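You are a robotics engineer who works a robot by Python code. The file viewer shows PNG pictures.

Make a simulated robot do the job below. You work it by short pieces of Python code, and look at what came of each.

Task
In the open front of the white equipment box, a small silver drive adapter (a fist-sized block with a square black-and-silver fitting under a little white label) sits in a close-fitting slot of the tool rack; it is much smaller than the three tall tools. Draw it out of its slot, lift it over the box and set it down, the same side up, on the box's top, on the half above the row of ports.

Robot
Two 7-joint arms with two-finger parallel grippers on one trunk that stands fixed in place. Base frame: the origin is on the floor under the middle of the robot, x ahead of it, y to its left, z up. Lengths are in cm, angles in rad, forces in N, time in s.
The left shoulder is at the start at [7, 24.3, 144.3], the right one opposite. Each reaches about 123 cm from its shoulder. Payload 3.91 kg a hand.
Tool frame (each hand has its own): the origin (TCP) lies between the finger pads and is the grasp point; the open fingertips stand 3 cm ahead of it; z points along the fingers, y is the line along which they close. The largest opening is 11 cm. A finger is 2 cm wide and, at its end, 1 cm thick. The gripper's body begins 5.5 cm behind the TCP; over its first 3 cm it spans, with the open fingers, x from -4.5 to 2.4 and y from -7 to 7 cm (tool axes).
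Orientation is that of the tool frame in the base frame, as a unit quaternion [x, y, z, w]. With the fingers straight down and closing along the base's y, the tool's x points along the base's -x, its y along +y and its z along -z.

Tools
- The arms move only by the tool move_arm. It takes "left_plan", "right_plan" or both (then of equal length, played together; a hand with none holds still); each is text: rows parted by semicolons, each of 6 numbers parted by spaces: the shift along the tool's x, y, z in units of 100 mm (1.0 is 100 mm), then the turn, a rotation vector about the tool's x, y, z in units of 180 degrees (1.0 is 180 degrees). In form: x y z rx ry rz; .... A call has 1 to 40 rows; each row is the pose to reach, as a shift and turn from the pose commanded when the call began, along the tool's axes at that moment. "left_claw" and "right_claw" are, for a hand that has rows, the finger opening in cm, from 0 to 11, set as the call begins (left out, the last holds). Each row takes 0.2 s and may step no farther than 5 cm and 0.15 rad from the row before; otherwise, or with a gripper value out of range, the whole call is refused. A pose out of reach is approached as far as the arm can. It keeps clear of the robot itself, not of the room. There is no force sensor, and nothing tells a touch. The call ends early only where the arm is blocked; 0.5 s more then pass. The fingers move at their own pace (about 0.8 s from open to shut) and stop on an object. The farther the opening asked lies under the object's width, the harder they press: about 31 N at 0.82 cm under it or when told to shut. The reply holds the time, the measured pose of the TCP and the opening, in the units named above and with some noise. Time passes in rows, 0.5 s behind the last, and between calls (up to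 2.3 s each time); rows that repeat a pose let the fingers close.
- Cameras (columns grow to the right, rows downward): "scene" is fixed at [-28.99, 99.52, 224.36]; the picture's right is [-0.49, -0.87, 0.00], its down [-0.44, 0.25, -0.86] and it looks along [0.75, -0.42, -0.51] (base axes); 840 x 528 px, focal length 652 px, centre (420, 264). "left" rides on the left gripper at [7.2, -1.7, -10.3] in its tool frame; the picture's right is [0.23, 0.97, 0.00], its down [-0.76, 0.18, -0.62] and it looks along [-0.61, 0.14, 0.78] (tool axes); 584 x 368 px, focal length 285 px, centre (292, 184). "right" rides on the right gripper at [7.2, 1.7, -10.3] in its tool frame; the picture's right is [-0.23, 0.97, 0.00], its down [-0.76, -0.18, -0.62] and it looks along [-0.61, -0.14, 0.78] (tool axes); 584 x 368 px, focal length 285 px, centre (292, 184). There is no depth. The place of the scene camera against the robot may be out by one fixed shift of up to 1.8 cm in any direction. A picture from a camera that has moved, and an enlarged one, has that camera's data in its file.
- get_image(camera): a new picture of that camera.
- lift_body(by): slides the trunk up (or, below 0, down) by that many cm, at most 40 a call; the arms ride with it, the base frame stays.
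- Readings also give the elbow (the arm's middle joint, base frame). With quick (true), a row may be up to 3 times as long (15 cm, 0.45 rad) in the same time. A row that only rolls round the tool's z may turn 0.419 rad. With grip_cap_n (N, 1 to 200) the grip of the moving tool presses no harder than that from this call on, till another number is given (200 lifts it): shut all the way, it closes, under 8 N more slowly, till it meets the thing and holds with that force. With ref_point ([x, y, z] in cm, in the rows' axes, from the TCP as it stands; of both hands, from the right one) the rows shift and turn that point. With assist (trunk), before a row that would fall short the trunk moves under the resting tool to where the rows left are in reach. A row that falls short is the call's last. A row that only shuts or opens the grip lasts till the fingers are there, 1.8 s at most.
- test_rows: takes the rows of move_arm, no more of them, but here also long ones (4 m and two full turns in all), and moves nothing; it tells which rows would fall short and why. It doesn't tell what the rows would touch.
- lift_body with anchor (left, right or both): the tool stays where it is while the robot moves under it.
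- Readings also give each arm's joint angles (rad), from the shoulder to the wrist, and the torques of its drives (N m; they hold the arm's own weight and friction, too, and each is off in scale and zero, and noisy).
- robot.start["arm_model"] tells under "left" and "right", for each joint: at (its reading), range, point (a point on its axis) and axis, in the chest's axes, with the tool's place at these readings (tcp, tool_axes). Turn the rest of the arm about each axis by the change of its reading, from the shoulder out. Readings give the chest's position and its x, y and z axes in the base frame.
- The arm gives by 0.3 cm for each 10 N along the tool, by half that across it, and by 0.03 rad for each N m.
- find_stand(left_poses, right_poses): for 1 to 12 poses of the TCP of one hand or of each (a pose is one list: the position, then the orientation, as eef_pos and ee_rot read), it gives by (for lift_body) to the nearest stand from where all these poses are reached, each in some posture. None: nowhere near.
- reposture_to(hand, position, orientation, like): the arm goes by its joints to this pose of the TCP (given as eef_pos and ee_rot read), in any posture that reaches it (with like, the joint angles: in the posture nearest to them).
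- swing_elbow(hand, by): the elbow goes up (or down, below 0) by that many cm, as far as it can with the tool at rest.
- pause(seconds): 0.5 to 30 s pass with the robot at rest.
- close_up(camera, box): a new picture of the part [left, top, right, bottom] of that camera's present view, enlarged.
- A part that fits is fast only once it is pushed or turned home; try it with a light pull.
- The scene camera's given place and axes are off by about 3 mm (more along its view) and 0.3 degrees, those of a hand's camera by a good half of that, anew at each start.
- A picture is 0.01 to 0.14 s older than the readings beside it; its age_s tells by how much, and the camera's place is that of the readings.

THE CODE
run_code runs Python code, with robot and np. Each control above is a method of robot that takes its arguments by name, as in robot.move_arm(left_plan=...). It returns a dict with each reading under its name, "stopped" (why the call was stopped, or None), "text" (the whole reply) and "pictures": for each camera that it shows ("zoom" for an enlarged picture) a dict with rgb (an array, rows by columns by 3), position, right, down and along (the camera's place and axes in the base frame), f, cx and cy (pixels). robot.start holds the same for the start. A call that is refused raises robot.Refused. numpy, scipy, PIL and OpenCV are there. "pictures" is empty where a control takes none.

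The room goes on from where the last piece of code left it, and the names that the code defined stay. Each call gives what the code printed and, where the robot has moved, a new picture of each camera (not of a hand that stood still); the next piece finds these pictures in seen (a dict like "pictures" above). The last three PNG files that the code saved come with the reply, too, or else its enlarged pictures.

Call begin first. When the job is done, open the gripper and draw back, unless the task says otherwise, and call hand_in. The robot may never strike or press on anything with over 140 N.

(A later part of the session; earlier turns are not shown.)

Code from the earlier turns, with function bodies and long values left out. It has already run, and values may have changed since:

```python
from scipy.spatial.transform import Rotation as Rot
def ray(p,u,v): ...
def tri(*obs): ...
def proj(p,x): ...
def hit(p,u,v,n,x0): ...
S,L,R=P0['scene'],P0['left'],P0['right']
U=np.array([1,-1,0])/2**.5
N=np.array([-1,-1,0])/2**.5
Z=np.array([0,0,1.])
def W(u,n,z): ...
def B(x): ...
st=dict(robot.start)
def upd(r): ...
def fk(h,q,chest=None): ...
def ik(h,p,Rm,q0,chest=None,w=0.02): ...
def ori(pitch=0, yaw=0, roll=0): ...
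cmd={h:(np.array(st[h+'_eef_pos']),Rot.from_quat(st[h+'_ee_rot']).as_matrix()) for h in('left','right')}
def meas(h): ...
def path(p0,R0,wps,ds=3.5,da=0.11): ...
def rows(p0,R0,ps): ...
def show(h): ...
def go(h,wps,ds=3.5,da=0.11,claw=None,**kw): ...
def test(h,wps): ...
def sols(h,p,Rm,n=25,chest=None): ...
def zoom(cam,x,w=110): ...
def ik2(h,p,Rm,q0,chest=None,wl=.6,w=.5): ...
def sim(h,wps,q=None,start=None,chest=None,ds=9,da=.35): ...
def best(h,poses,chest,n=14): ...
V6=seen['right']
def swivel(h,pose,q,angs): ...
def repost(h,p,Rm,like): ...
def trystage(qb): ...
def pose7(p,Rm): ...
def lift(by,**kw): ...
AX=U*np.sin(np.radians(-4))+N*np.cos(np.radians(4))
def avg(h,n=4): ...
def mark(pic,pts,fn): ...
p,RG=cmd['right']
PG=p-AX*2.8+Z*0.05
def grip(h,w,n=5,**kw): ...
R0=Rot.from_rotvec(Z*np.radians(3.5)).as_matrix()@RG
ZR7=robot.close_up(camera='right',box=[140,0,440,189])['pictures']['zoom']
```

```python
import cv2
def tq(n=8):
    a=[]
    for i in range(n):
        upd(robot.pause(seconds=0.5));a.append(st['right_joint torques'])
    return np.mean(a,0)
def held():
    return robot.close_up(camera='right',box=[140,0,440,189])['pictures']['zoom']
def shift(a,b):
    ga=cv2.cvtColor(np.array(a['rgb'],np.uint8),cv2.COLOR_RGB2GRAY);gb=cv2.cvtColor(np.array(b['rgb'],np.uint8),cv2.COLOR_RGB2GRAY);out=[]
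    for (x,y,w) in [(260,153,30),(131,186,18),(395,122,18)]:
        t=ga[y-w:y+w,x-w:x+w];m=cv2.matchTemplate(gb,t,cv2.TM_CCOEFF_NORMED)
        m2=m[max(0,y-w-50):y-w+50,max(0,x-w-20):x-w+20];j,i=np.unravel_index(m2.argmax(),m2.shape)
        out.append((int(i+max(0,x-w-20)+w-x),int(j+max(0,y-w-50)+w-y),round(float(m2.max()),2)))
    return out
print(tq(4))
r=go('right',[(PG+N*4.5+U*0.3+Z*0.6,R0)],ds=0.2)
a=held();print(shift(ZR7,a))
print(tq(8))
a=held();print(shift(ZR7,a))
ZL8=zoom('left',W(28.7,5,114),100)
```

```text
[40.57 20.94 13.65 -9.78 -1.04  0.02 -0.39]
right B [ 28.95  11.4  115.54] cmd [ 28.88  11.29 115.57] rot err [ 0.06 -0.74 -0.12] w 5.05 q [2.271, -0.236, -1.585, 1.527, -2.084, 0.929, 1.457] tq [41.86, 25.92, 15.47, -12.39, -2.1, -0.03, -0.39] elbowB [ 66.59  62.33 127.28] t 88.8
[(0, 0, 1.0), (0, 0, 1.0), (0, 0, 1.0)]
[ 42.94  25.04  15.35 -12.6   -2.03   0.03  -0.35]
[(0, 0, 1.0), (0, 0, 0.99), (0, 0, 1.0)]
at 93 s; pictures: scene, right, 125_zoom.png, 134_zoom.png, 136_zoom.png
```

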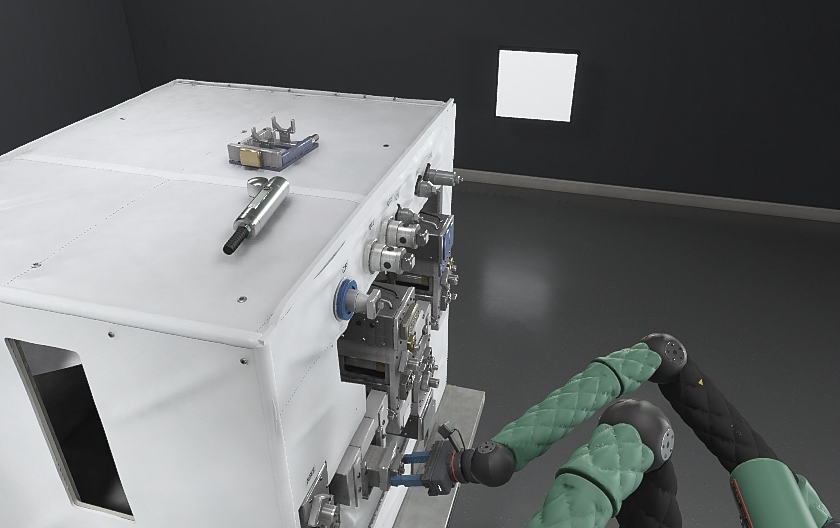

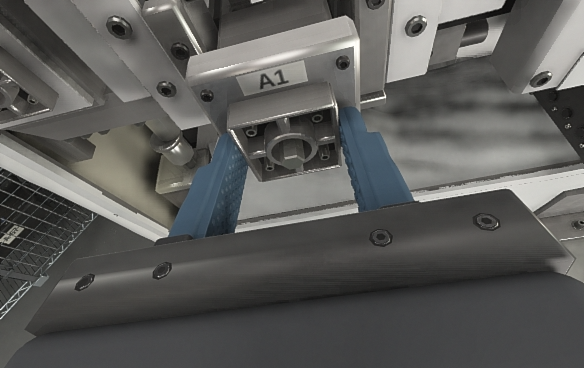

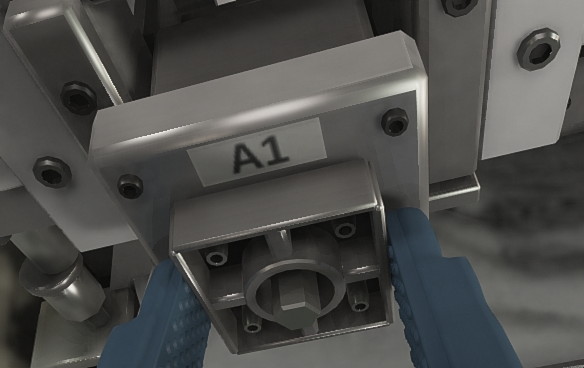

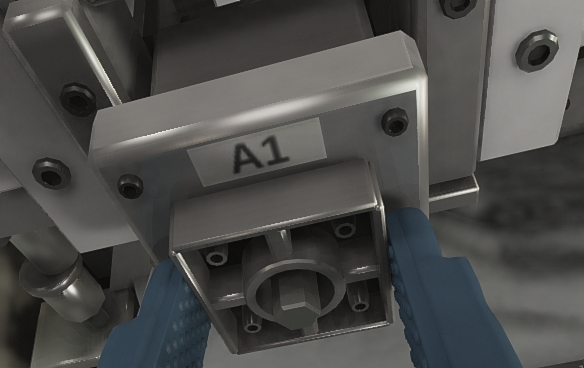

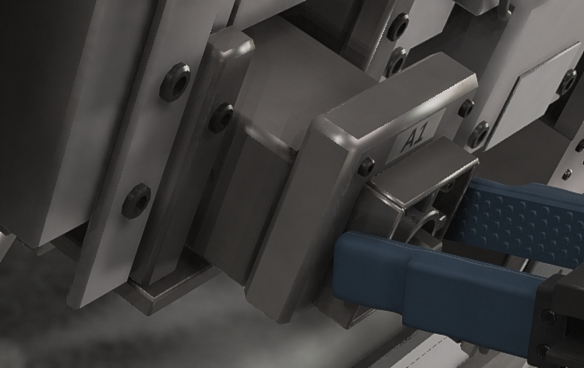

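```python
r=go('right',[(PG+N*7.5+U*0.3+Z*0.6,R0)],ds=0.4)
a=held();print(shift(ZR7,a))
ZL9=zoom('left',W(28.7,6,114),120)
ZS9=zoom('scene',W(29.5,7,115),140)
```

```text
right B [ 28.84  14.35 115.61] cmd [ 28.88  14.29 115.57] rot err [ 0.09  0.04 -0.18] w 5.05 q [2.286, -0.201, -1.576, 1.611, -2.114, 0.956, 1.517] tq [41.18, 23.43, 15.01, -13.21, -1.99, 0.01, -0.45] elbowB [ 67.86  63.8  128.42] t 94.7
[(0, 0, 1.0), (0, 0, 0.97), (0, 0, 0.99)]
at 95 s; pictures: scene, right, 139_zoom.png, 141_zoom.png, 143_zoom.png
```

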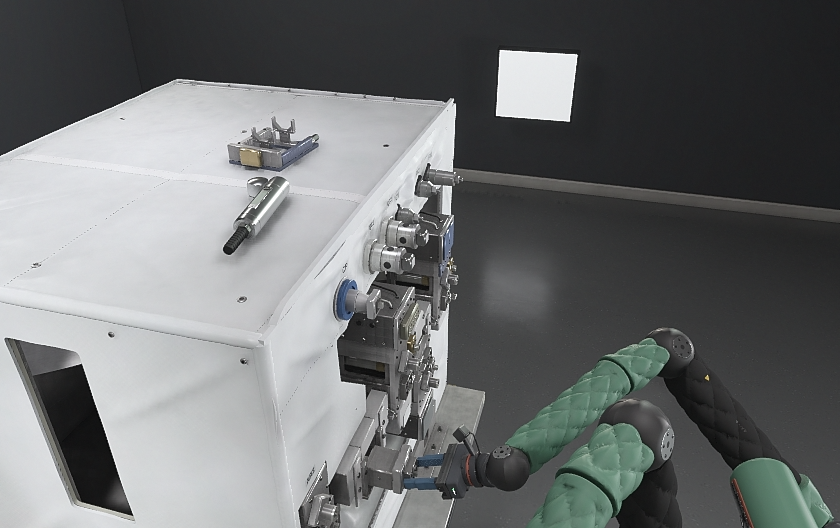

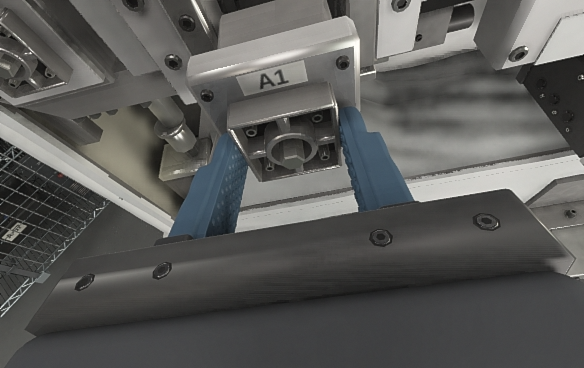

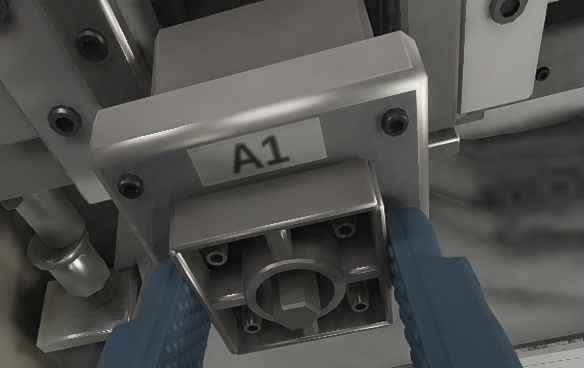

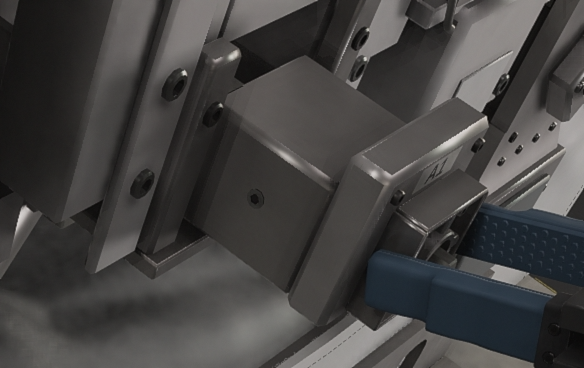

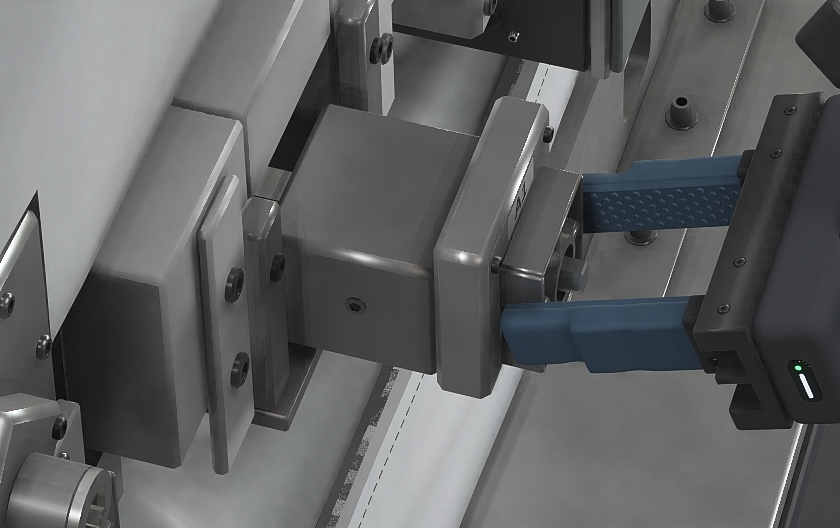

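```python
r=go('right',[(PG+N*11.5+U*0.3+Z*0.6,R0)],ds=0.4)
a=held();print(shift(ZR7,a))
ZL10=zoom('left',W(28.7,8,114),130)
ZS10=zoom('scene',W(29.5,9,115),140)
```

```text
right B [ 28.83  18.45 115.5 ] cmd [ 28.88  18.29 115.57] rot err [ 0.09  0.04 -0.18] w 5.05 q [2.306, -0.157, -1.559, 1.71, -2.121, 0.997, 1.566] tq [40.14, 22.57, 15.67, -13.67, -2.05, 0.22, -0.43] elbowB [ 69.16  65.46 129.91] t 97.2
[(0, 0, 1.0), (0, 0, 0.96), (0, 0, 0.99)]
at 97 s; pictures: scene, right, 146_zoom.png, 148_zoom.png, 150_zoom.png
```

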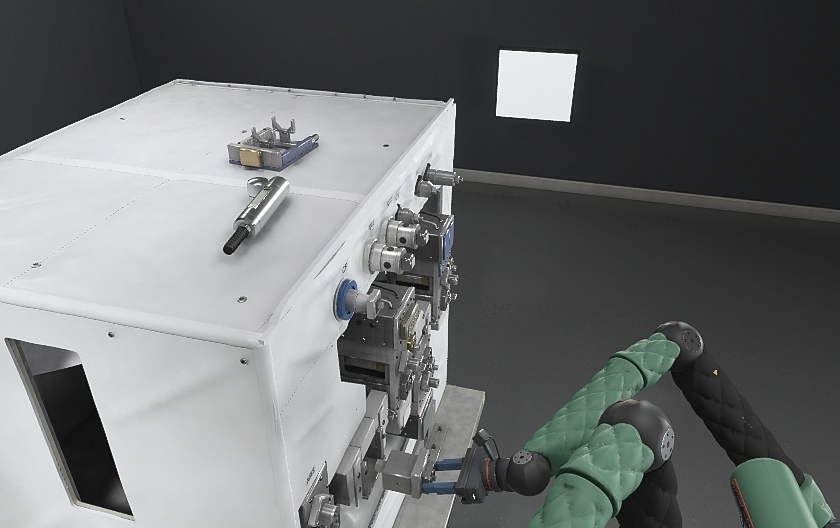

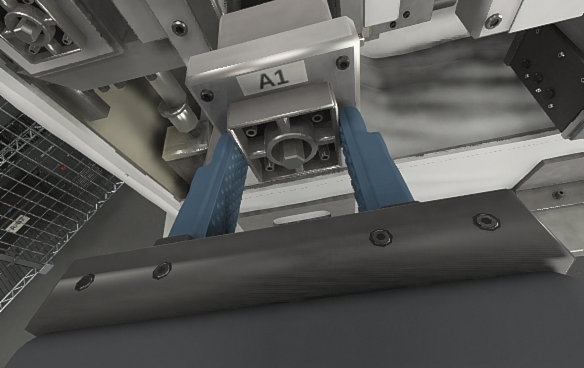

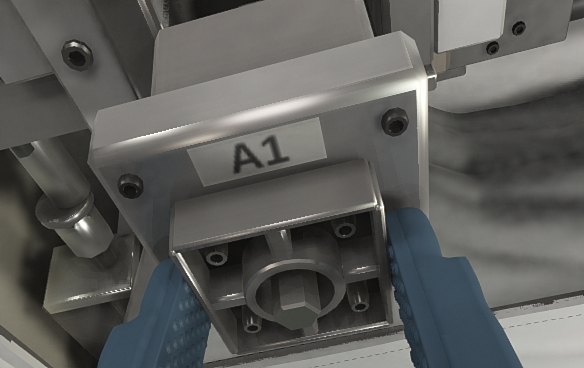

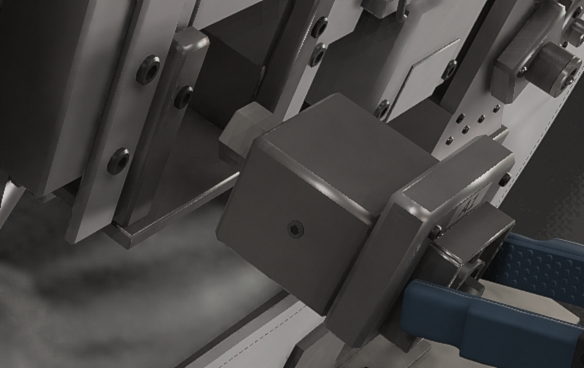

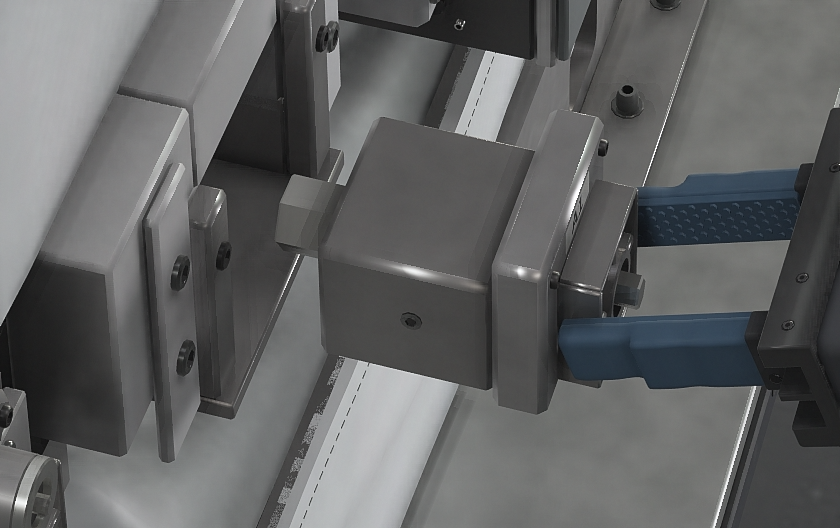

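```python
wps=[(W(30,24,116),R0),(W(42,30,118),R0),(W(60,31,122),R0)]
t=robot.test_rows(right_plan=rows(*cmd['right'],path(*cmd['right'],wps,8,.3)))['text'];print(t)
if 'every row' in t:
    r=go('right',wps[:1],ds=0.8)
    r=go('right',wps[1:],ds=1.4)
    a=held();print(shift(ZR7,a))
```

```text
every row is in reach
right B [ 30.07  24.13 115.86] cmd [ 30.  24. 116.] rot err [ 0.17 -0.13 -0.2 ] w 5.05 q [2.337, -0.082, -1.536, 1.845, -2.112, 1.038, 1.618] tq [38.19, 21.27, 14.54, -13.11, -2.18, 0.35, -0.47] elbowB [ 71.69  68.74 131.58] t 99.4
right B [ 60.13  31.15 122.  ] cmd [ 60.  31. 122.] rot err [ 0.22 -0.01 -0.09] w 5.05 q [2.269, 0.44, -1.595, 1.979, -1.948, 0.824, 1.208] tq [45.05, 1.88, 15.4, -11.73, -1.78, -0.5, -0.35] elbowB [ 91.65  88.31 126.78] t 104.6
[(0, -1, 0.98), (0, -1, 0.96), (0, 0, 0.98)]
at 105 s; pictures: scene, right, 155_zoom.png
```

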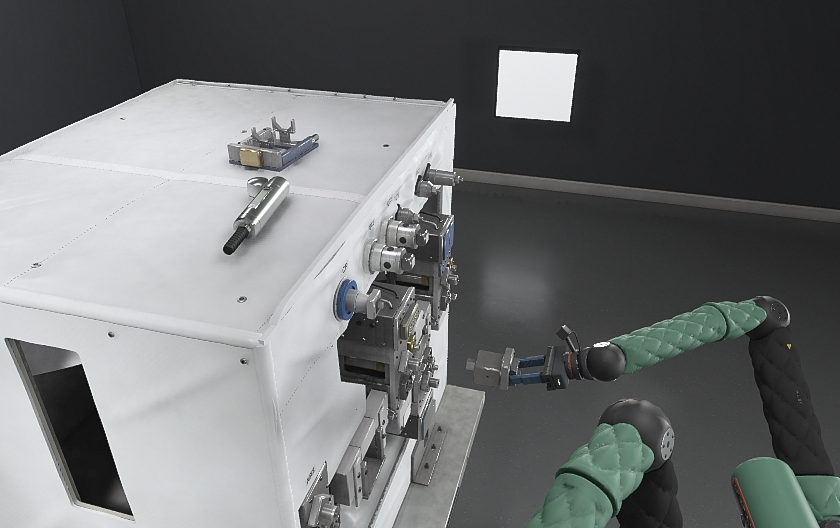

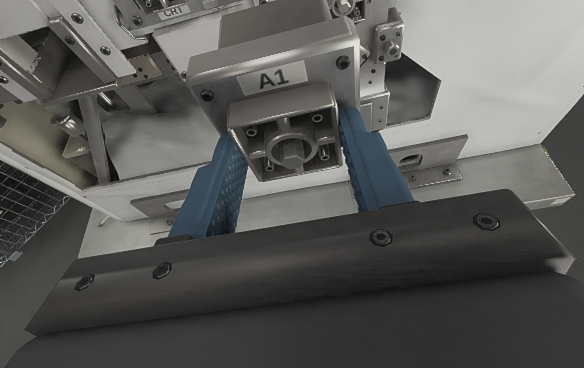

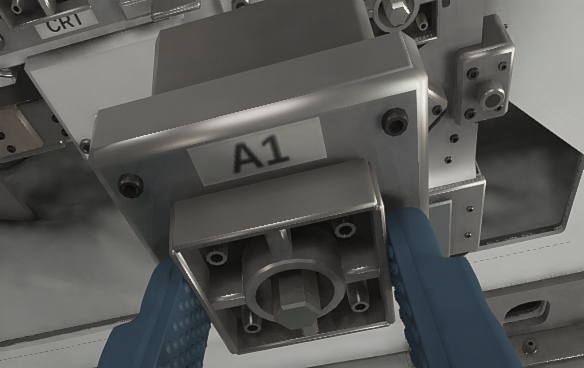

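```python
def lift(by,**kw):
    z0=st['chest position'][2]
    r=upd(robot.lift_body(by=by,**kw))
    if r['stopped']: print('STOP',r['text'])
    print('chest',st['chest position'],st['trunk travel left (down, up)'])
    for h in cmd:
        cmd[h]=(meas(h)[0],cmd[h][1]);show(h)
    return r
r=lift(20)
a=held();s_=shift(ZR7,a);print(s_)
if abs(s_[0][1])<4:
    r=lift(33)
    a=held();print(shift(ZR7,a))
```

```text
chest [0.73, 0.36, 114.09] [-58.8, 35.2]
left B [-12.04  21.73 155.83] cmd [-12.04  21.73 155.83] rot err [ 0.03  0.2  -0.18] w 10.98 q [2.894, 0.08, 1.229, 1.768, -1.684, -2.016, 1.236] tq [6.24, -21.9, -6.37, -15.24, 0.96, -0.43, 0.1] elbowB [ 18.53  53.44 166.31] t 107.6
right B [ 60.13  31.13 141.87] cmd [ 60.13  31.13 141.87] rot err [ 0.11 -0.11 -0.12] w 5.05 q [2.281, 0.438, -1.606, 1.979, -1.944, 0.815, 1.211] tq [45.57, 2.17, 16.61, -12.11, -1.81, -0.47, -0.38] elbowB [ 91.25  88.16 146.72] t 107.6
[(1, -1, 0.97), (1, -2, 0.93), (0, -1, 0.97)]
chest [0.96, 0.4, 147.29] [-91.8, 2.2]
left B [-12.08  21.65 188.77] cmd [-12.08  21.65 188.77] rot err [ 0.02  0.11 -0.18] w 10.98 q [2.896, 0.082, 1.227, 1.772, -1.688, -2.016, 1.23] tq [5.84, -22.01, -6.16, -16.0, 1.11, -0.46, 0.11] elbowB [ 18.32  53.66 199.4 ] t 112.2
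right B [ 59.94  30.99 174.82] cmd [ 59.94  30.99 174.82] rot err [ 0.17 -0.13 -0.2 ] w 5.05 q [2.279, 0.44, -1.606, 1.984, -1.948, 0.819, 1.216] tq [45.8, 2.87, 16.19, -13.0, -1.68, -0.65, -0.41] elbowB [ 91.2   88.58 180.21] t 112.2
[(1, -1, 0.92), (1, -2, 0.91), (0, -1, 0.96)]
at 112 s; pictures: scene, right, left, 158_zoom.png, 160_zoom.png
```

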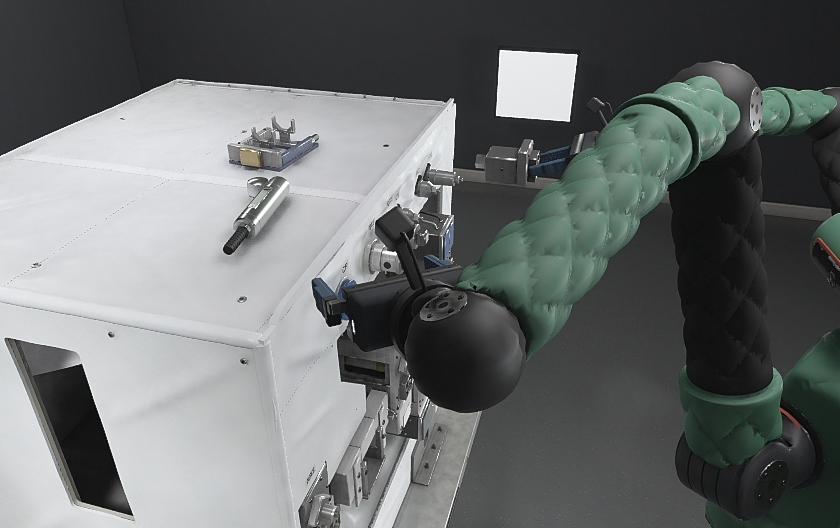

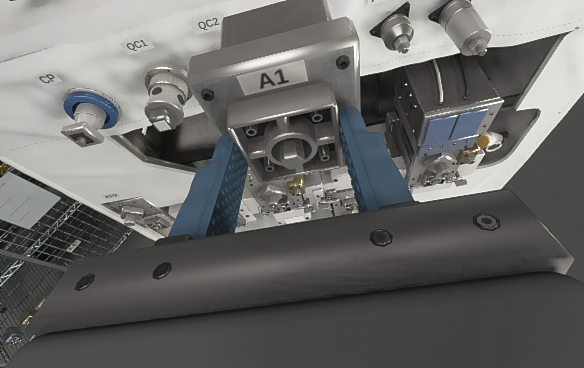

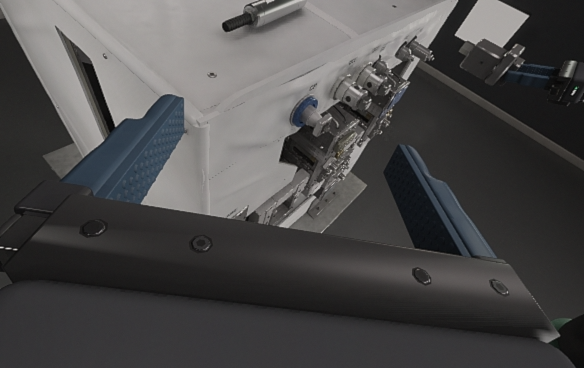

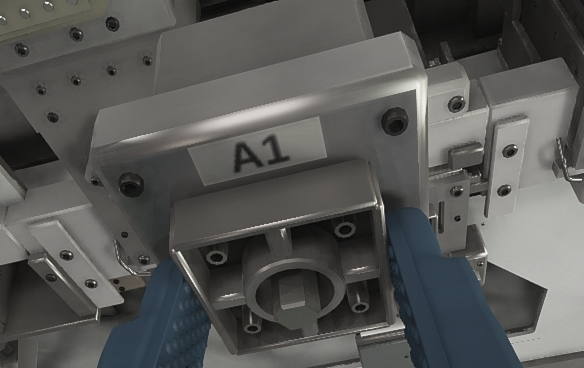

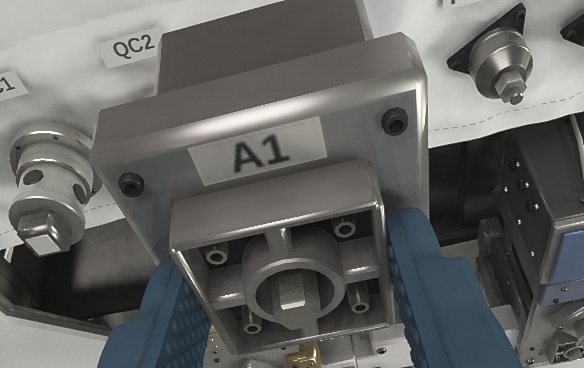

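```python
r=go('right',[(W(62,28,185),R0)],ds=1.2)
for wl in ([(W(5,12,192),ori(-8,-42))],[(W(5,8,192),ori(-5,-45))],[(W(10,8,192),ori(-2,-40))],[(W(10,8,194),ori(3,-40))]):
    t=robot.test_rows(left_plan=rows(*cmd['left'],path(*cmd['left'],wl,4,.12)))['text'];print(t)
    if 'every row' in t:
        r=go('left',wl);break
VL=robot.get_image(camera='left')['pictures']['left']
ZL11=zoom('left',W(65,-15,170),200)
ZS11=zoom('scene',W(65,-15,170),240)
```

```text
right B [ 62.15  28.04 185.16] cmd [ 62.  28. 185.] rot err [ 0.17 -0.13 -0.2 ] w 5.05 q [2.325, 0.394, -1.555, 1.766, -1.717, 0.824, 0.967] tq [46.83, 3.74, 15.56, -13.55, -1.49, -0.97, -0.42] elbowB [ 88.69  87.43 182.61] t 115.1
every row is in reach
left B [  5.2   12.27 192.31] cmd [  5.  12. 192.] rot err [ 0.26 -0.14 -0.19] w 10.98 q [2.777, -0.131, 1.477, 1.981, -1.1, -1.73, 1.361] tq [16.86, -12.33, -7.8, -15.16, 1.03, -0.28, 0.07] elbowB [ 31.52  56.44 198.02] t 117.5
at 118 s; pictures: scene, right, left, 167_zoom.png, 169_zoom.png
```

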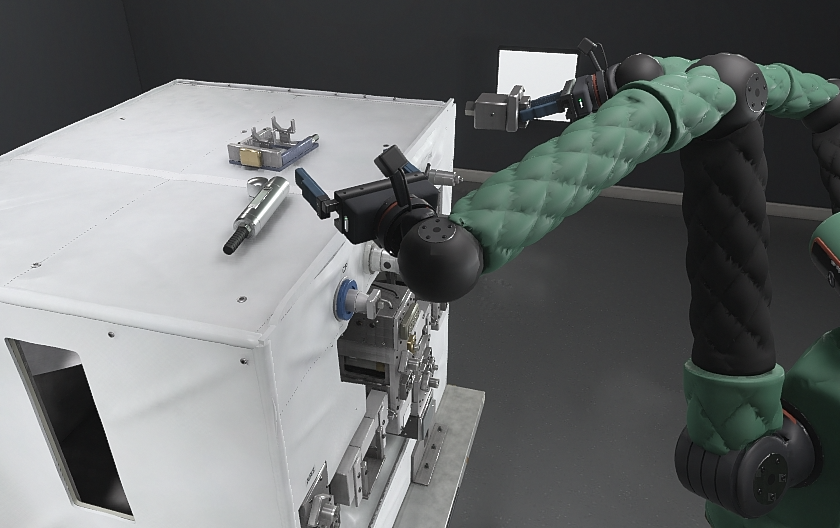

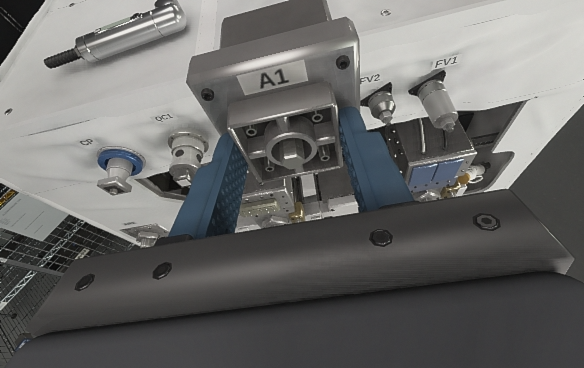

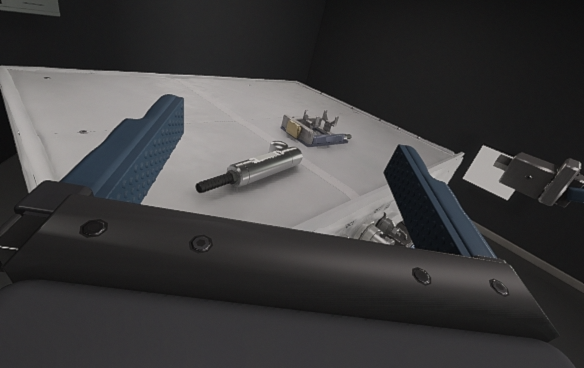

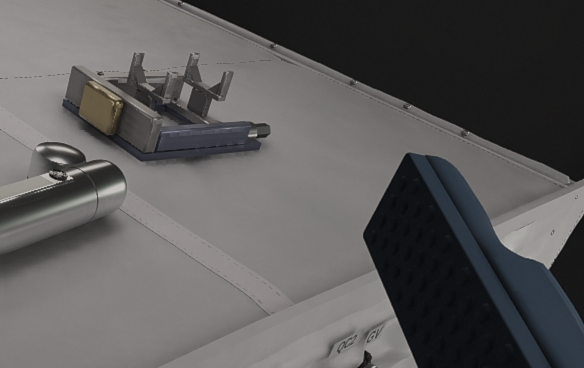

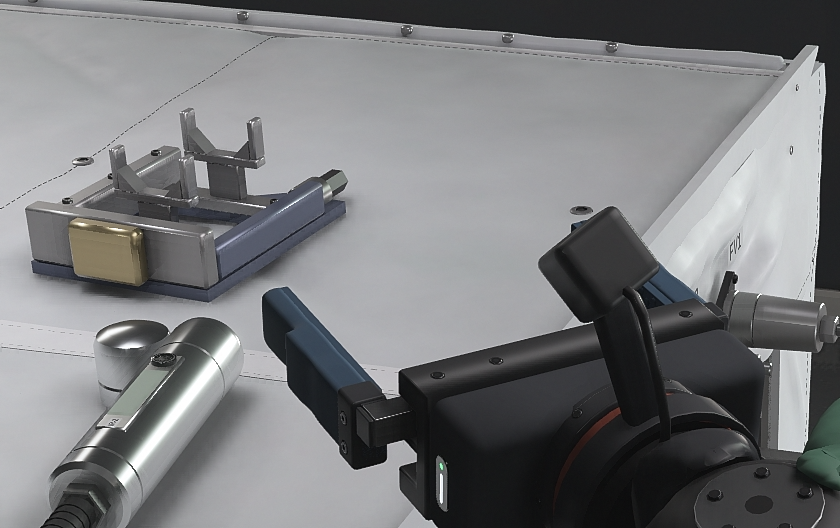

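```python
VR=robot.get_image(camera='right')['pictures']['right']
ZRa=robot.close_up(camera='right',box=[330,0,470,88])['pictures']['zoom']
ZRb=robot.close_up(camera='right',box=[0,0,220,139])['pictures']['zoom']
x,e=tri((VR,8,112),(L,433,135));print('rivet L',B(x),e)
x,e=tri((VR,8,112),(L,433,135),(V6,219,119));print('rivet L',B(x),e)
x,e=tri((VR,386,12),(S,386,146));print('rivet R',B(x),e)
x,e=tri((V6,476,106),(ZL11,268,130));print('fork tip',B(x),e)
for nm,uv in dict(forkFL=(141,161),forkFR=(261,149),forkBL=(63,106),seamfront=(285,306),cylend=(126,190),cornerR=(575,183)).items():
    print(nm,B(hit(ZL11,*uv,Z,[0,0,169.6])))
for nm,uv in dict(forkFL=(209,301),forkFR=(345,213),forkBL=(32,273),rivet=(581,210),dash=(270,38)).items():
    print('S',nm,B(hit(ZS11,*uv,Z,[0,0,170.2])))
```

```text
rivet L [  8.02  -8.24 168.56] [0.13 0.13]
rivet L [  8.33  -7.49 169.82] [1.05 0.07 1.05]
rivet R [ 76.84  -7.95 169.51] [0.71 0.71]
fork tip [ 73.4  -24.26 170.59] [0.06 0.06]
forkFL [ 53.31 -24.33 169.6 ]
forkFR [ 70.27 -22.53 169.6 ]
forkBL [ 54.62 -36.83 169.6 ]
seamfront [ 45.75  -2.44 169.6 ]
cylend [ 47.23 -20.35 169.6 ]
cornerR [110.91  -2.03 169.6 ]
S forkFL [ 55.5  -25.34 170.2 ]
S forkFR [ 72.12 -23.48 170.2 ]
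S forkBL [ 56.65 -38.25 170.2 ]
S rivet [ 77.02  -8.31 170.2 ]
S dash [108.83 -46.17 170.2 ]
at 118 s; pictures: 172_zoom.png, 173_zoom.png
```

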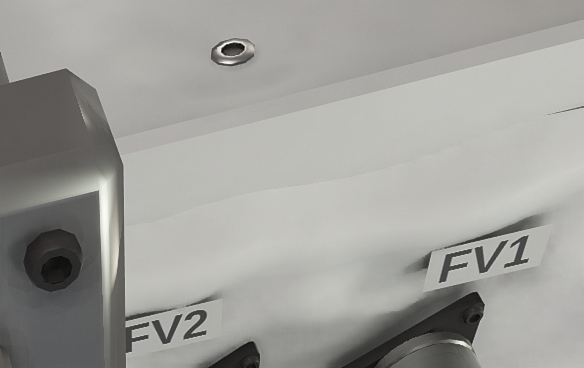

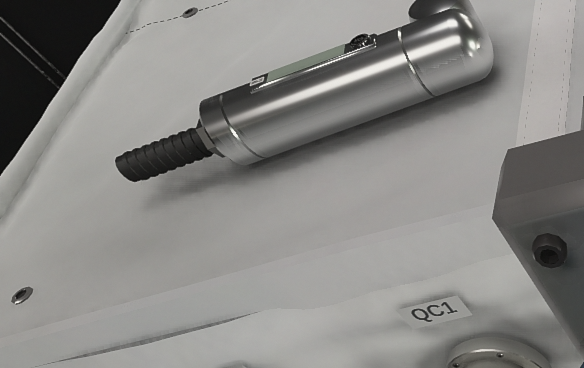

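```python
for wl in ([(W(-3,6,184),ori(-8,-55))],[(W(-3,8,185),ori(-4,-54))],[(W(-4,10,186),ori(0,-52))],[(W(-6,14,187),ori(4,-50))]):
    t=robot.test_rows(left_plan=rows(*cmd['left'],path(*cmd['left'],wl,4,.12)))['text'];print(t)
    if 'every row' in t:
        r=go('left',wl);break
wps=[(W(62,12,183),R0),(W(62,-4,181),R0),(W(62,-4,172),R0)]
t=robot.test_rows(right_plan=rows(*cmd['right'],path(*cmd['right'],wps,4,.3)))['text'];print(t)
if 'every row' in t:
    r=go('right',wps[:1],ds=1.2)
    ZRc=zoom('right',W(77,-8,169),140)
    r=go('right',wps[1:2],ds=1.0)
    a=held();print(shift(ZR7,a))
    ZRd=zoom('right',W(77,-8,169),140)
    ZL12=zoom('left',W(66,-8,172),130)
```

```text
every row is in reach
left B [ -3.15   6.29 184.15] cmd [ -3.   6. 184.] rot err [ 0.08 -0.19  0.04] w 10.98 q [2.805, 0.159, 1.534, 1.826, -1.196, -1.951, 1.216] tq [13.89, -24.88, -7.2, -14.29, 1.05, -0.3, 0.13] elbowB [ 19.29  46.63 197.34] t 119.0
every row is in reach
right B [ 61.83  11.98 183.16] cmd [ 62.  12. 183.] rot err [ 0.18  0.07 -0.12] w 5.05 q [2.234, 0.155, -1.592, 1.428, -1.723, 0.75, 0.846] tq [54.61, 10.94, 17.09, -10.74, -1.33, -1.31, -0.37] elbowB [ 83.43  75.16 180.46] t 123.0
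right B [ 61.99  -3.95 181.24] cmd [ 62.  -4. 181.] rot err [ 0.18  0.07 -0.12] w 5.05 q [2.114, -0.14, -1.564, 0.922, -1.609, 0.709, 0.534] tq [61.13, 16.4, 13.37, -7.97, -0.9, -1.68, -0.4] elbowB [ 74.58  61.65 174.72] t 127.6
[(1, -2, 0.85), (2, -3, 0.88), (0, -1, 0.96)]
at 128 s; pictures: scene, right, left, 181_zoom.png, 183_zoom.png, 185_zoom.png
```

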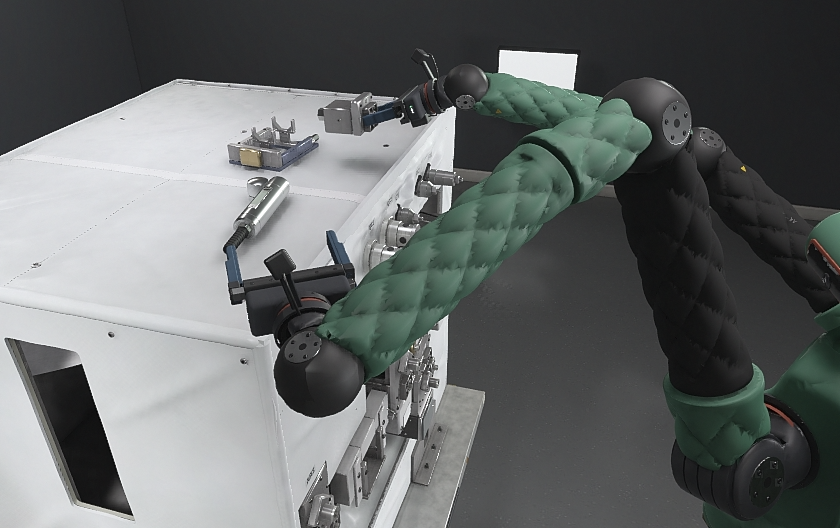

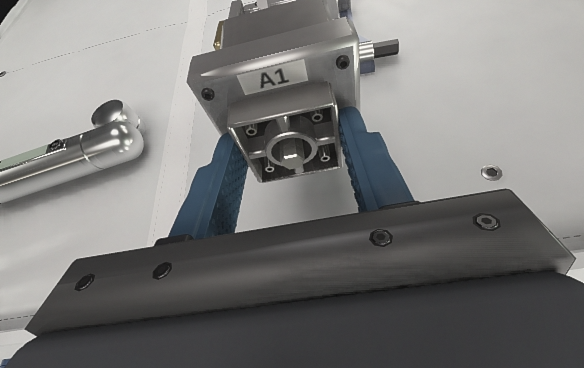

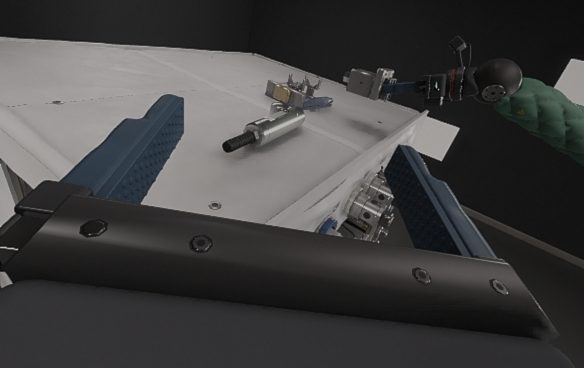

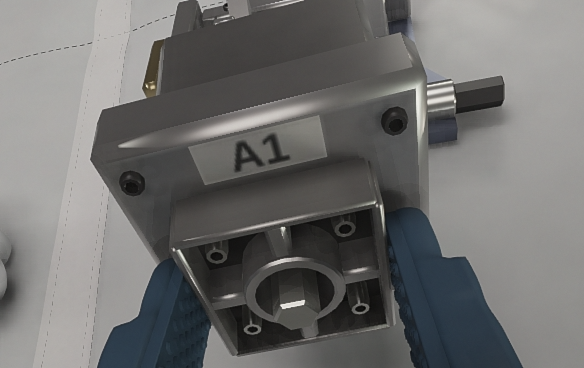

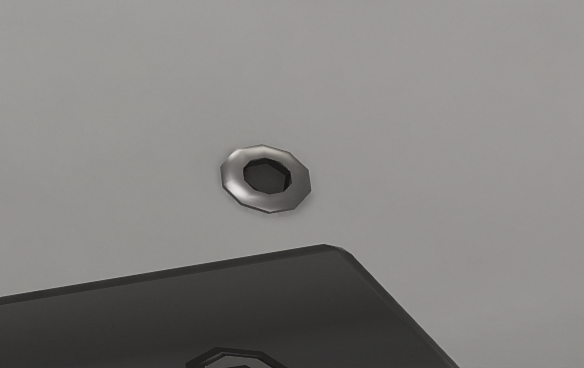

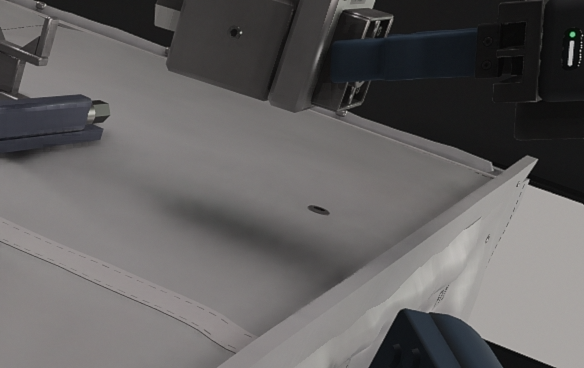

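```python
x,e=tri((ZRa,234,50),(ZRd,267,176));print('rivet RR',B(x),e)
x,e=tri((ZRa,234,50),(ZRd,267,176),(ZL12,319,209));print('rivet RRL',B(x),e)
x,e=tri((ZRd,267,176),(ZL12,319,209));print('rivet RL',B(x),e)
x,e=tri((a,504,91),(ZL12,104,108));print('fork tip',B(x),e)
# lip top edge: planes through the edge line from two cameras
def plane(p,a,b):
    o,d1=ray(p,*a);_,d2=ray(p,*b);n=np.cross(d1,d2);return o,n/np.linalg.norm(n)
for nm,ra,la in [('inner top',((116,139),(583,20)),((216,367),(528,157))),('outer top',((124,154),(583,37)),((242,367),(538,160)))]:
    o1,n1=plane(ZRa,*ra);o2,n2=plane(ZL12,*la)
    for u in(62,77): print(nm,B(np.linalg.solve(np.array([n1,n2,U]),[n1@o1,n2@o2,U@W(u,0,0)])))
ZL13=zoom('left',W(62,-10,180),100)
p,Rm=meas('right')
for nm,uv,u in [('body rear bottom',(169,71),58.8),('body front bottom',(267,101),58.8),('plate rear bottom',(271,104),58.25),('plate front bottom',(297,111),58.25),('grip body low',(514,136),57)]:
    print(nm,B(hit(ZL12,*uv,U,W(u,0,0))))
```

```text
rivet RR [ 77.09  -8.75 168.19] [0.02 0.02]
rivet RRL [ 76.94  -8.47 168.59] [0.2  0.1  0.17]
rivet RL [ 76.77  -8.46 168.8 ] [0. 0.]
fork tip [ 73.47 -24.54 170.6 ] [0.18 0.18]
inner top [ 62.   -0.9 171.2]
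inner top [ 77.    -0.84 171.21]
outer top [ 62.    -0.24 171.05]
outer top [ 77.    -0.1  171.14]
body rear bottom [ 58.8  -15.44 177.22]
body front bottom [ 58.8   -9.44 177.48]
plate rear bottom [ 58.25  -9.02 177.5 ]
plate front bottom [ 58.25  -7.52 177.62]
grip body low [ 57.     3.42 180.16]
at 128 s; pictures: 188_zoom.png
```

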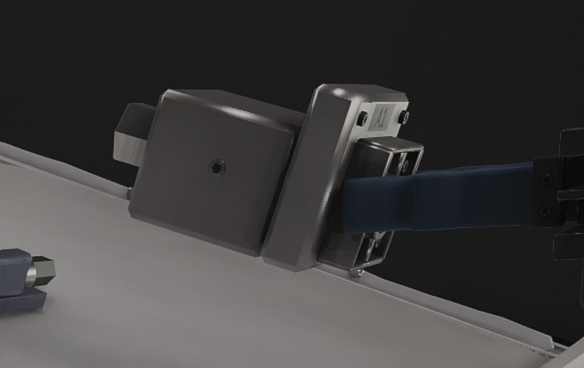

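```python
for nm,uv,u in [('rear top',(161,97),58.8),('front top',(293,131),58.8),('rear bottom',(129,215),58.8),('front bottom',(259,254),58.8),('plate rear top',(315,92),58.25),('plate rear bot',(263,258),58.25)]:
    print(nm,B(hit(ZL13,*uv,U,W(u,0,0))))
R1=Rot.from_rotvec(U*np.radians(1.5)).as_matrix()@R0
print(np.degrees(np.arcsin(-R0[2,2])),np.degrees(np.arcsin(-R1[2,2])),'roll',np.degrees(np.arcsin(meas('right')[1][2,1])))
r=go('right',[(W(62,-4,174),R1)],ds=0.7)
print(tq(4))
a=held();print(shift(ZR7,a))
ZL14=zoom('left',W(62,-7,172),100)
ZS14=zoom('scene',W(63,-7,173),140)
```

```text
rear top [ 58.8  -15.87 182.22]
front top [ 58.8   -9.93 182.55]
rear bottom [ 58.8  -15.62 177.3 ]
front bottom [ 58.8   -9.51 177.6 ]
plate rear top [ 58.25  -9.46 184.22]
plate rear bot [ 58.25  -9.13 177.6 ]
21.087501212562263 19.587595644702567 roll -0.06380747602343381
right B [ 61.96  -3.97 174.29] cmd [ 62.  -4. 174.] rot err [ 0.15 -0.13  0.05] w 5.05 q [2.082, -0.094, -1.653, 1.066, -1.761, 0.611, 0.742] tq [62.26, 15.21, 15.8, -9.05, -0.84, -1.44, -0.57] elbowB [ 77.1   62.73 173.02] t 130.0
[61.12 13.9  15.44 -8.97 -0.96 -1.48 -0.37]
[(1, -2, 0.88), (2, -4, 0.83), (0, -1, 0.95)]
at 132 s; pictures: scene, right, 194_zoom.png, 196_zoom.png, 198_zoom.png
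```

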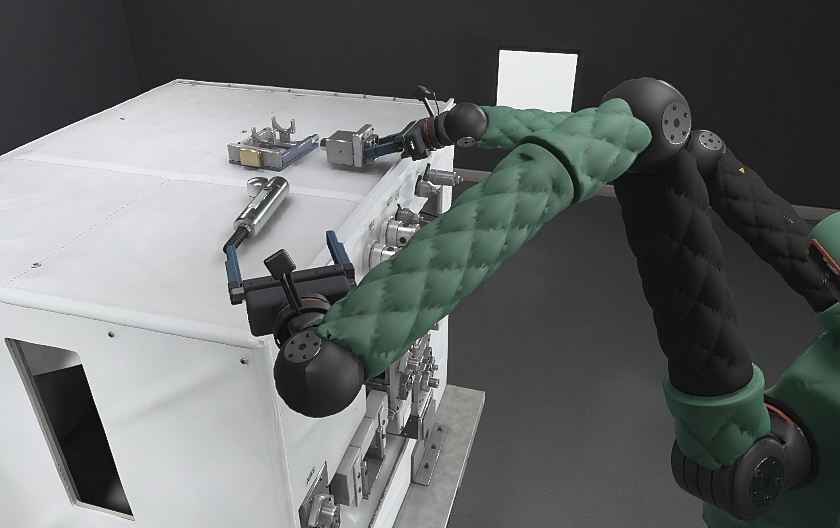

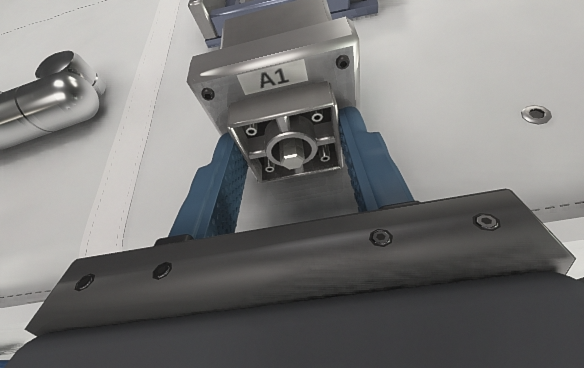

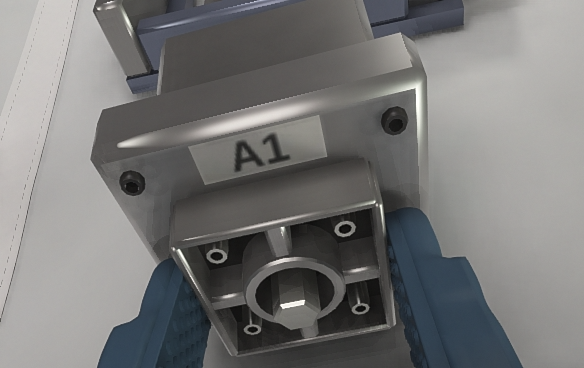

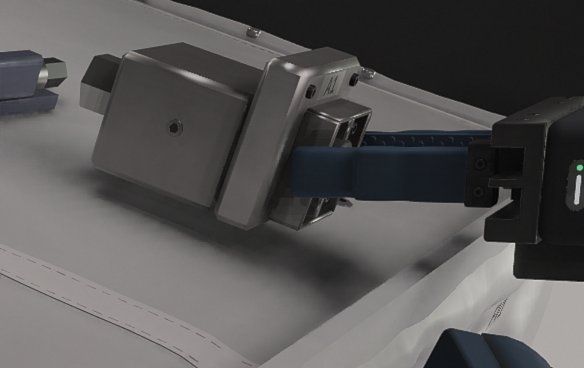

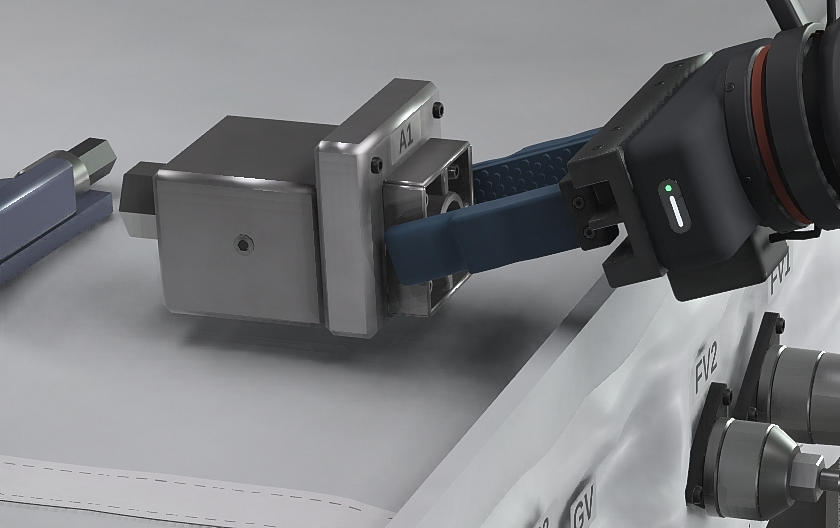

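```python
R2=Rot.from_rotvec(U*np.radians(2.5)).as_matrix()@R0
r=go('right',[(W(62,-4,173.2),R2)],ds=0.3)
t0_=tq(3);print(t0_)
z=173.2
while z>171.7:
    z-=0.25
    r=go('right',[(W(62,-4,z),R2)],ds=0.13)
    t=tq(2);a=held();s_=shift(ZR7,a);print(round(z,2),t-t0_,s_)
    if np.hypot(*(t-t0_)[4:6])>0.55 or abs(s_[0][1]+2)>3: break
ZL15=zoom('left',W(62,-7,172),100)
ZS15=zoom('scene',W(63,-7,173),140)
```

```text
right B [ 62.11  -3.83 173.44] cmd [ 62.   -4.  173.2] rot err [ 0.1  -0.03 -0.13] w 5.05 q [2.079, -0.086, -1.665, 1.091, -1.806, 0.588, 0.789] tq [62.03, 14.43, 15.87, -9.73, -0.76, -1.35, -0.55] elbowB [ 77.52  62.76 172.91] t 133.1
[61.43 14.02 15.64 -9.17 -1.03 -1.37 -0.36]
right B [ 62.11  -3.79 173.3 ] cmd [ 62.    -4.   172.95] rot err [-0.09  0.05 -0.13] w 5.05 q [2.077, -0.084, -1.669, 1.094, -1.812, 0.586, 0.794] tq [61.42, 14.38, 15.33, -8.85, -0.97, -1.5, -0.35] elbowB [ 77.52  62.76 172.91] t 135.2
172.95 [-0.05 -0.59 -0.29  0.03  0.04 -0.05 -0.  ] [(1, -2, 0.89), (2, -4, 0.85), (0, -2, 0.95)]
right B [ 62.14  -3.76 173.04] cmd [ 62.   -4.  172.7] rot err [-0.16 -0.14 -0.13] w 5.05 q [2.077, -0.082, -1.67, 1.101, -1.819, 0.585, 0.803] tq [62.36, 13.87, 16.13, -8.83, -1.0, -1.42, -0.34] elbowB [ 78.02  63.04 172.75] t 137.0
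172.7 [-0.1  -0.58  0.03 -0.14  0.08 -0.   -0.  ] [(1, -2, 0.89), (2, -4, 0.85), (0, -2, 0.95)]
right B [ 62.03  -3.9  172.85] cmd [ 62.    -4.   172.45] rot err [-0.09  0.05 -0.13] w 5.05 q [2.075, -0.084, -1.67, 1.1, -1.824, 0.583, 0.805] tq [59.67, 13.34, 15.46, -8.93, -0.75, -1.18, -0.28] elbowB [ 77.81  62.82 172.61] t 138.7
172.45 [-2.53 -1.29 -1.11  0.7   0.27  0.29  0.02] [(1, -2, 0.89), (2, -4, 0.85), (0, -2, 0.96)]
right B [ 62.03  -3.85 172.8 ] cmd [ 62.   -4.  172.2] rot err [-0.16  0.72 -0.21] w 5.05 q [2.072, -0.082, -1.674, 1.103, -1.843, 0.571, 0.822] tq [52.63, 10.77, 10.15, -6.26, 0.1, 0.47, -0.27] elbowB [ 77.95  62.71 172.66] t 140.5
172.2 [-9.63 -3.01 -5.32  3.17  1.02  1.65  0.07] [(1, -2, 0.89), (2, -4, 0.85), (0, -2, 0.96)]
at 142 s; pictures: scene, right, 219_zoom.png, 221_zoom.png, 223_zoom.png
```

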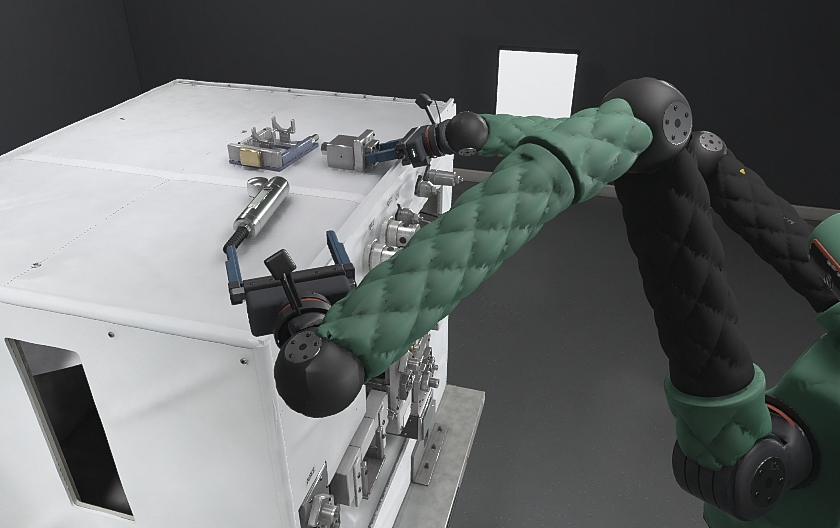

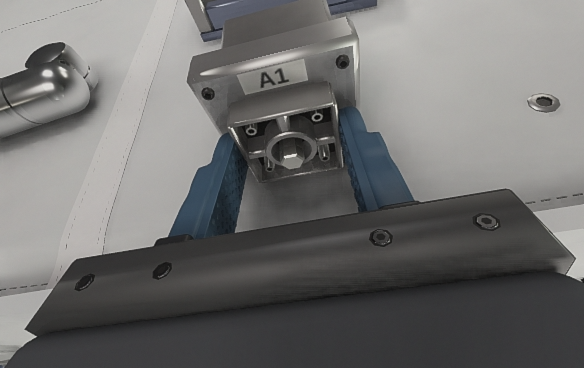

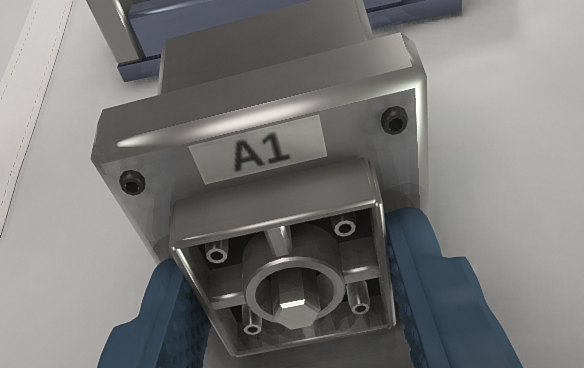

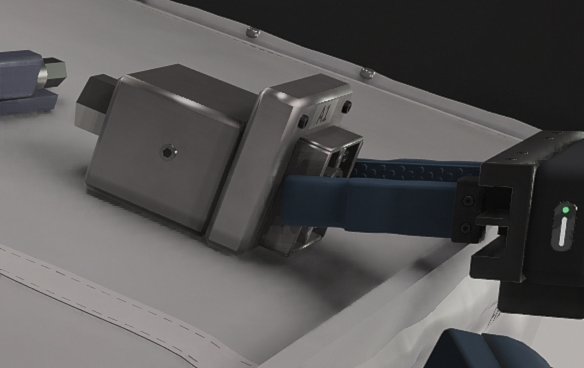

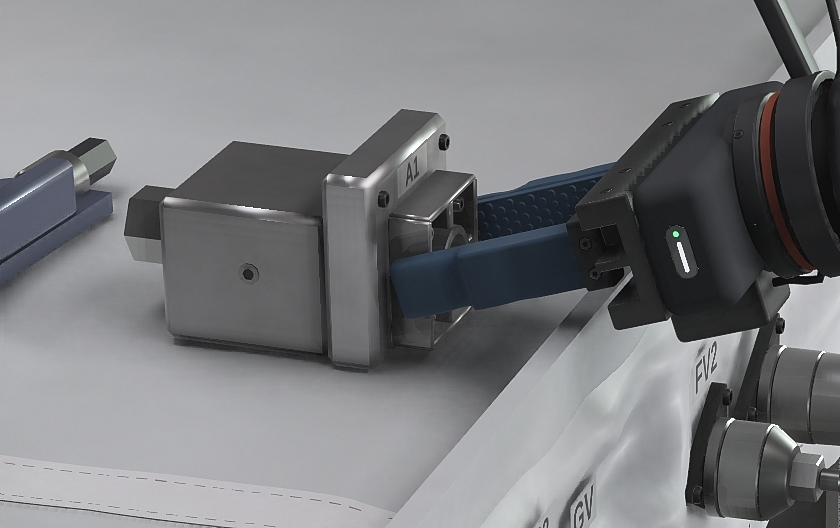

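```python
r=go('right',[(W(62,-4,172.3),R2)],ds=0.1)
print(tq(2)-t0_)
r=grip('right',7.5,n=6)
print(tq(2)-t0_)
a=held();print(shift(ZR7,a))
ZL16=zoom('left',W(62,-7,172),100)
ZS16=zoom('scene',W(63,-7,173),140)
```

```text
right B [ 62.03  -3.85 172.81] cmd [ 62.   -4.  172.3] rot err [-0.16  0.72 -0.21] w 5.05 q [2.072, -0.082, -1.674, 1.103, -1.841, 0.571, 0.82] tq [52.24, 10.47, 10.21, -5.89, 0.02, 0.27, -0.31] elbowB [ 77.95  62.71 172.66] t 142.0
[-9.35 -3.06 -4.87  3.38  0.99  1.62  0.08]
right B [ 62.13  -3.83 172.56] cmd [ 62.   -4.  172.3] rot err [0.38 0.14 0.02] w 7.52 q [2.07, -0.084, -1.672, 1.1, -1.824, 0.579, 0.806] tq [55.97, 11.54, 12.49, -7.0, -0.34, -0.44, -0.27] elbowB [ 77.78  62.54 172.35] t 145.4
[-5.53 -2.74 -2.91  2.12  0.74  0.98 -0.03]
[(-4, -15, 0.85), (-6, -15, 0.86), (-2, -17, 0.93)]
at 146 s; pictures: scene, right, 231_zoom.png, 233_zoom.png, 235_zoom.png
```

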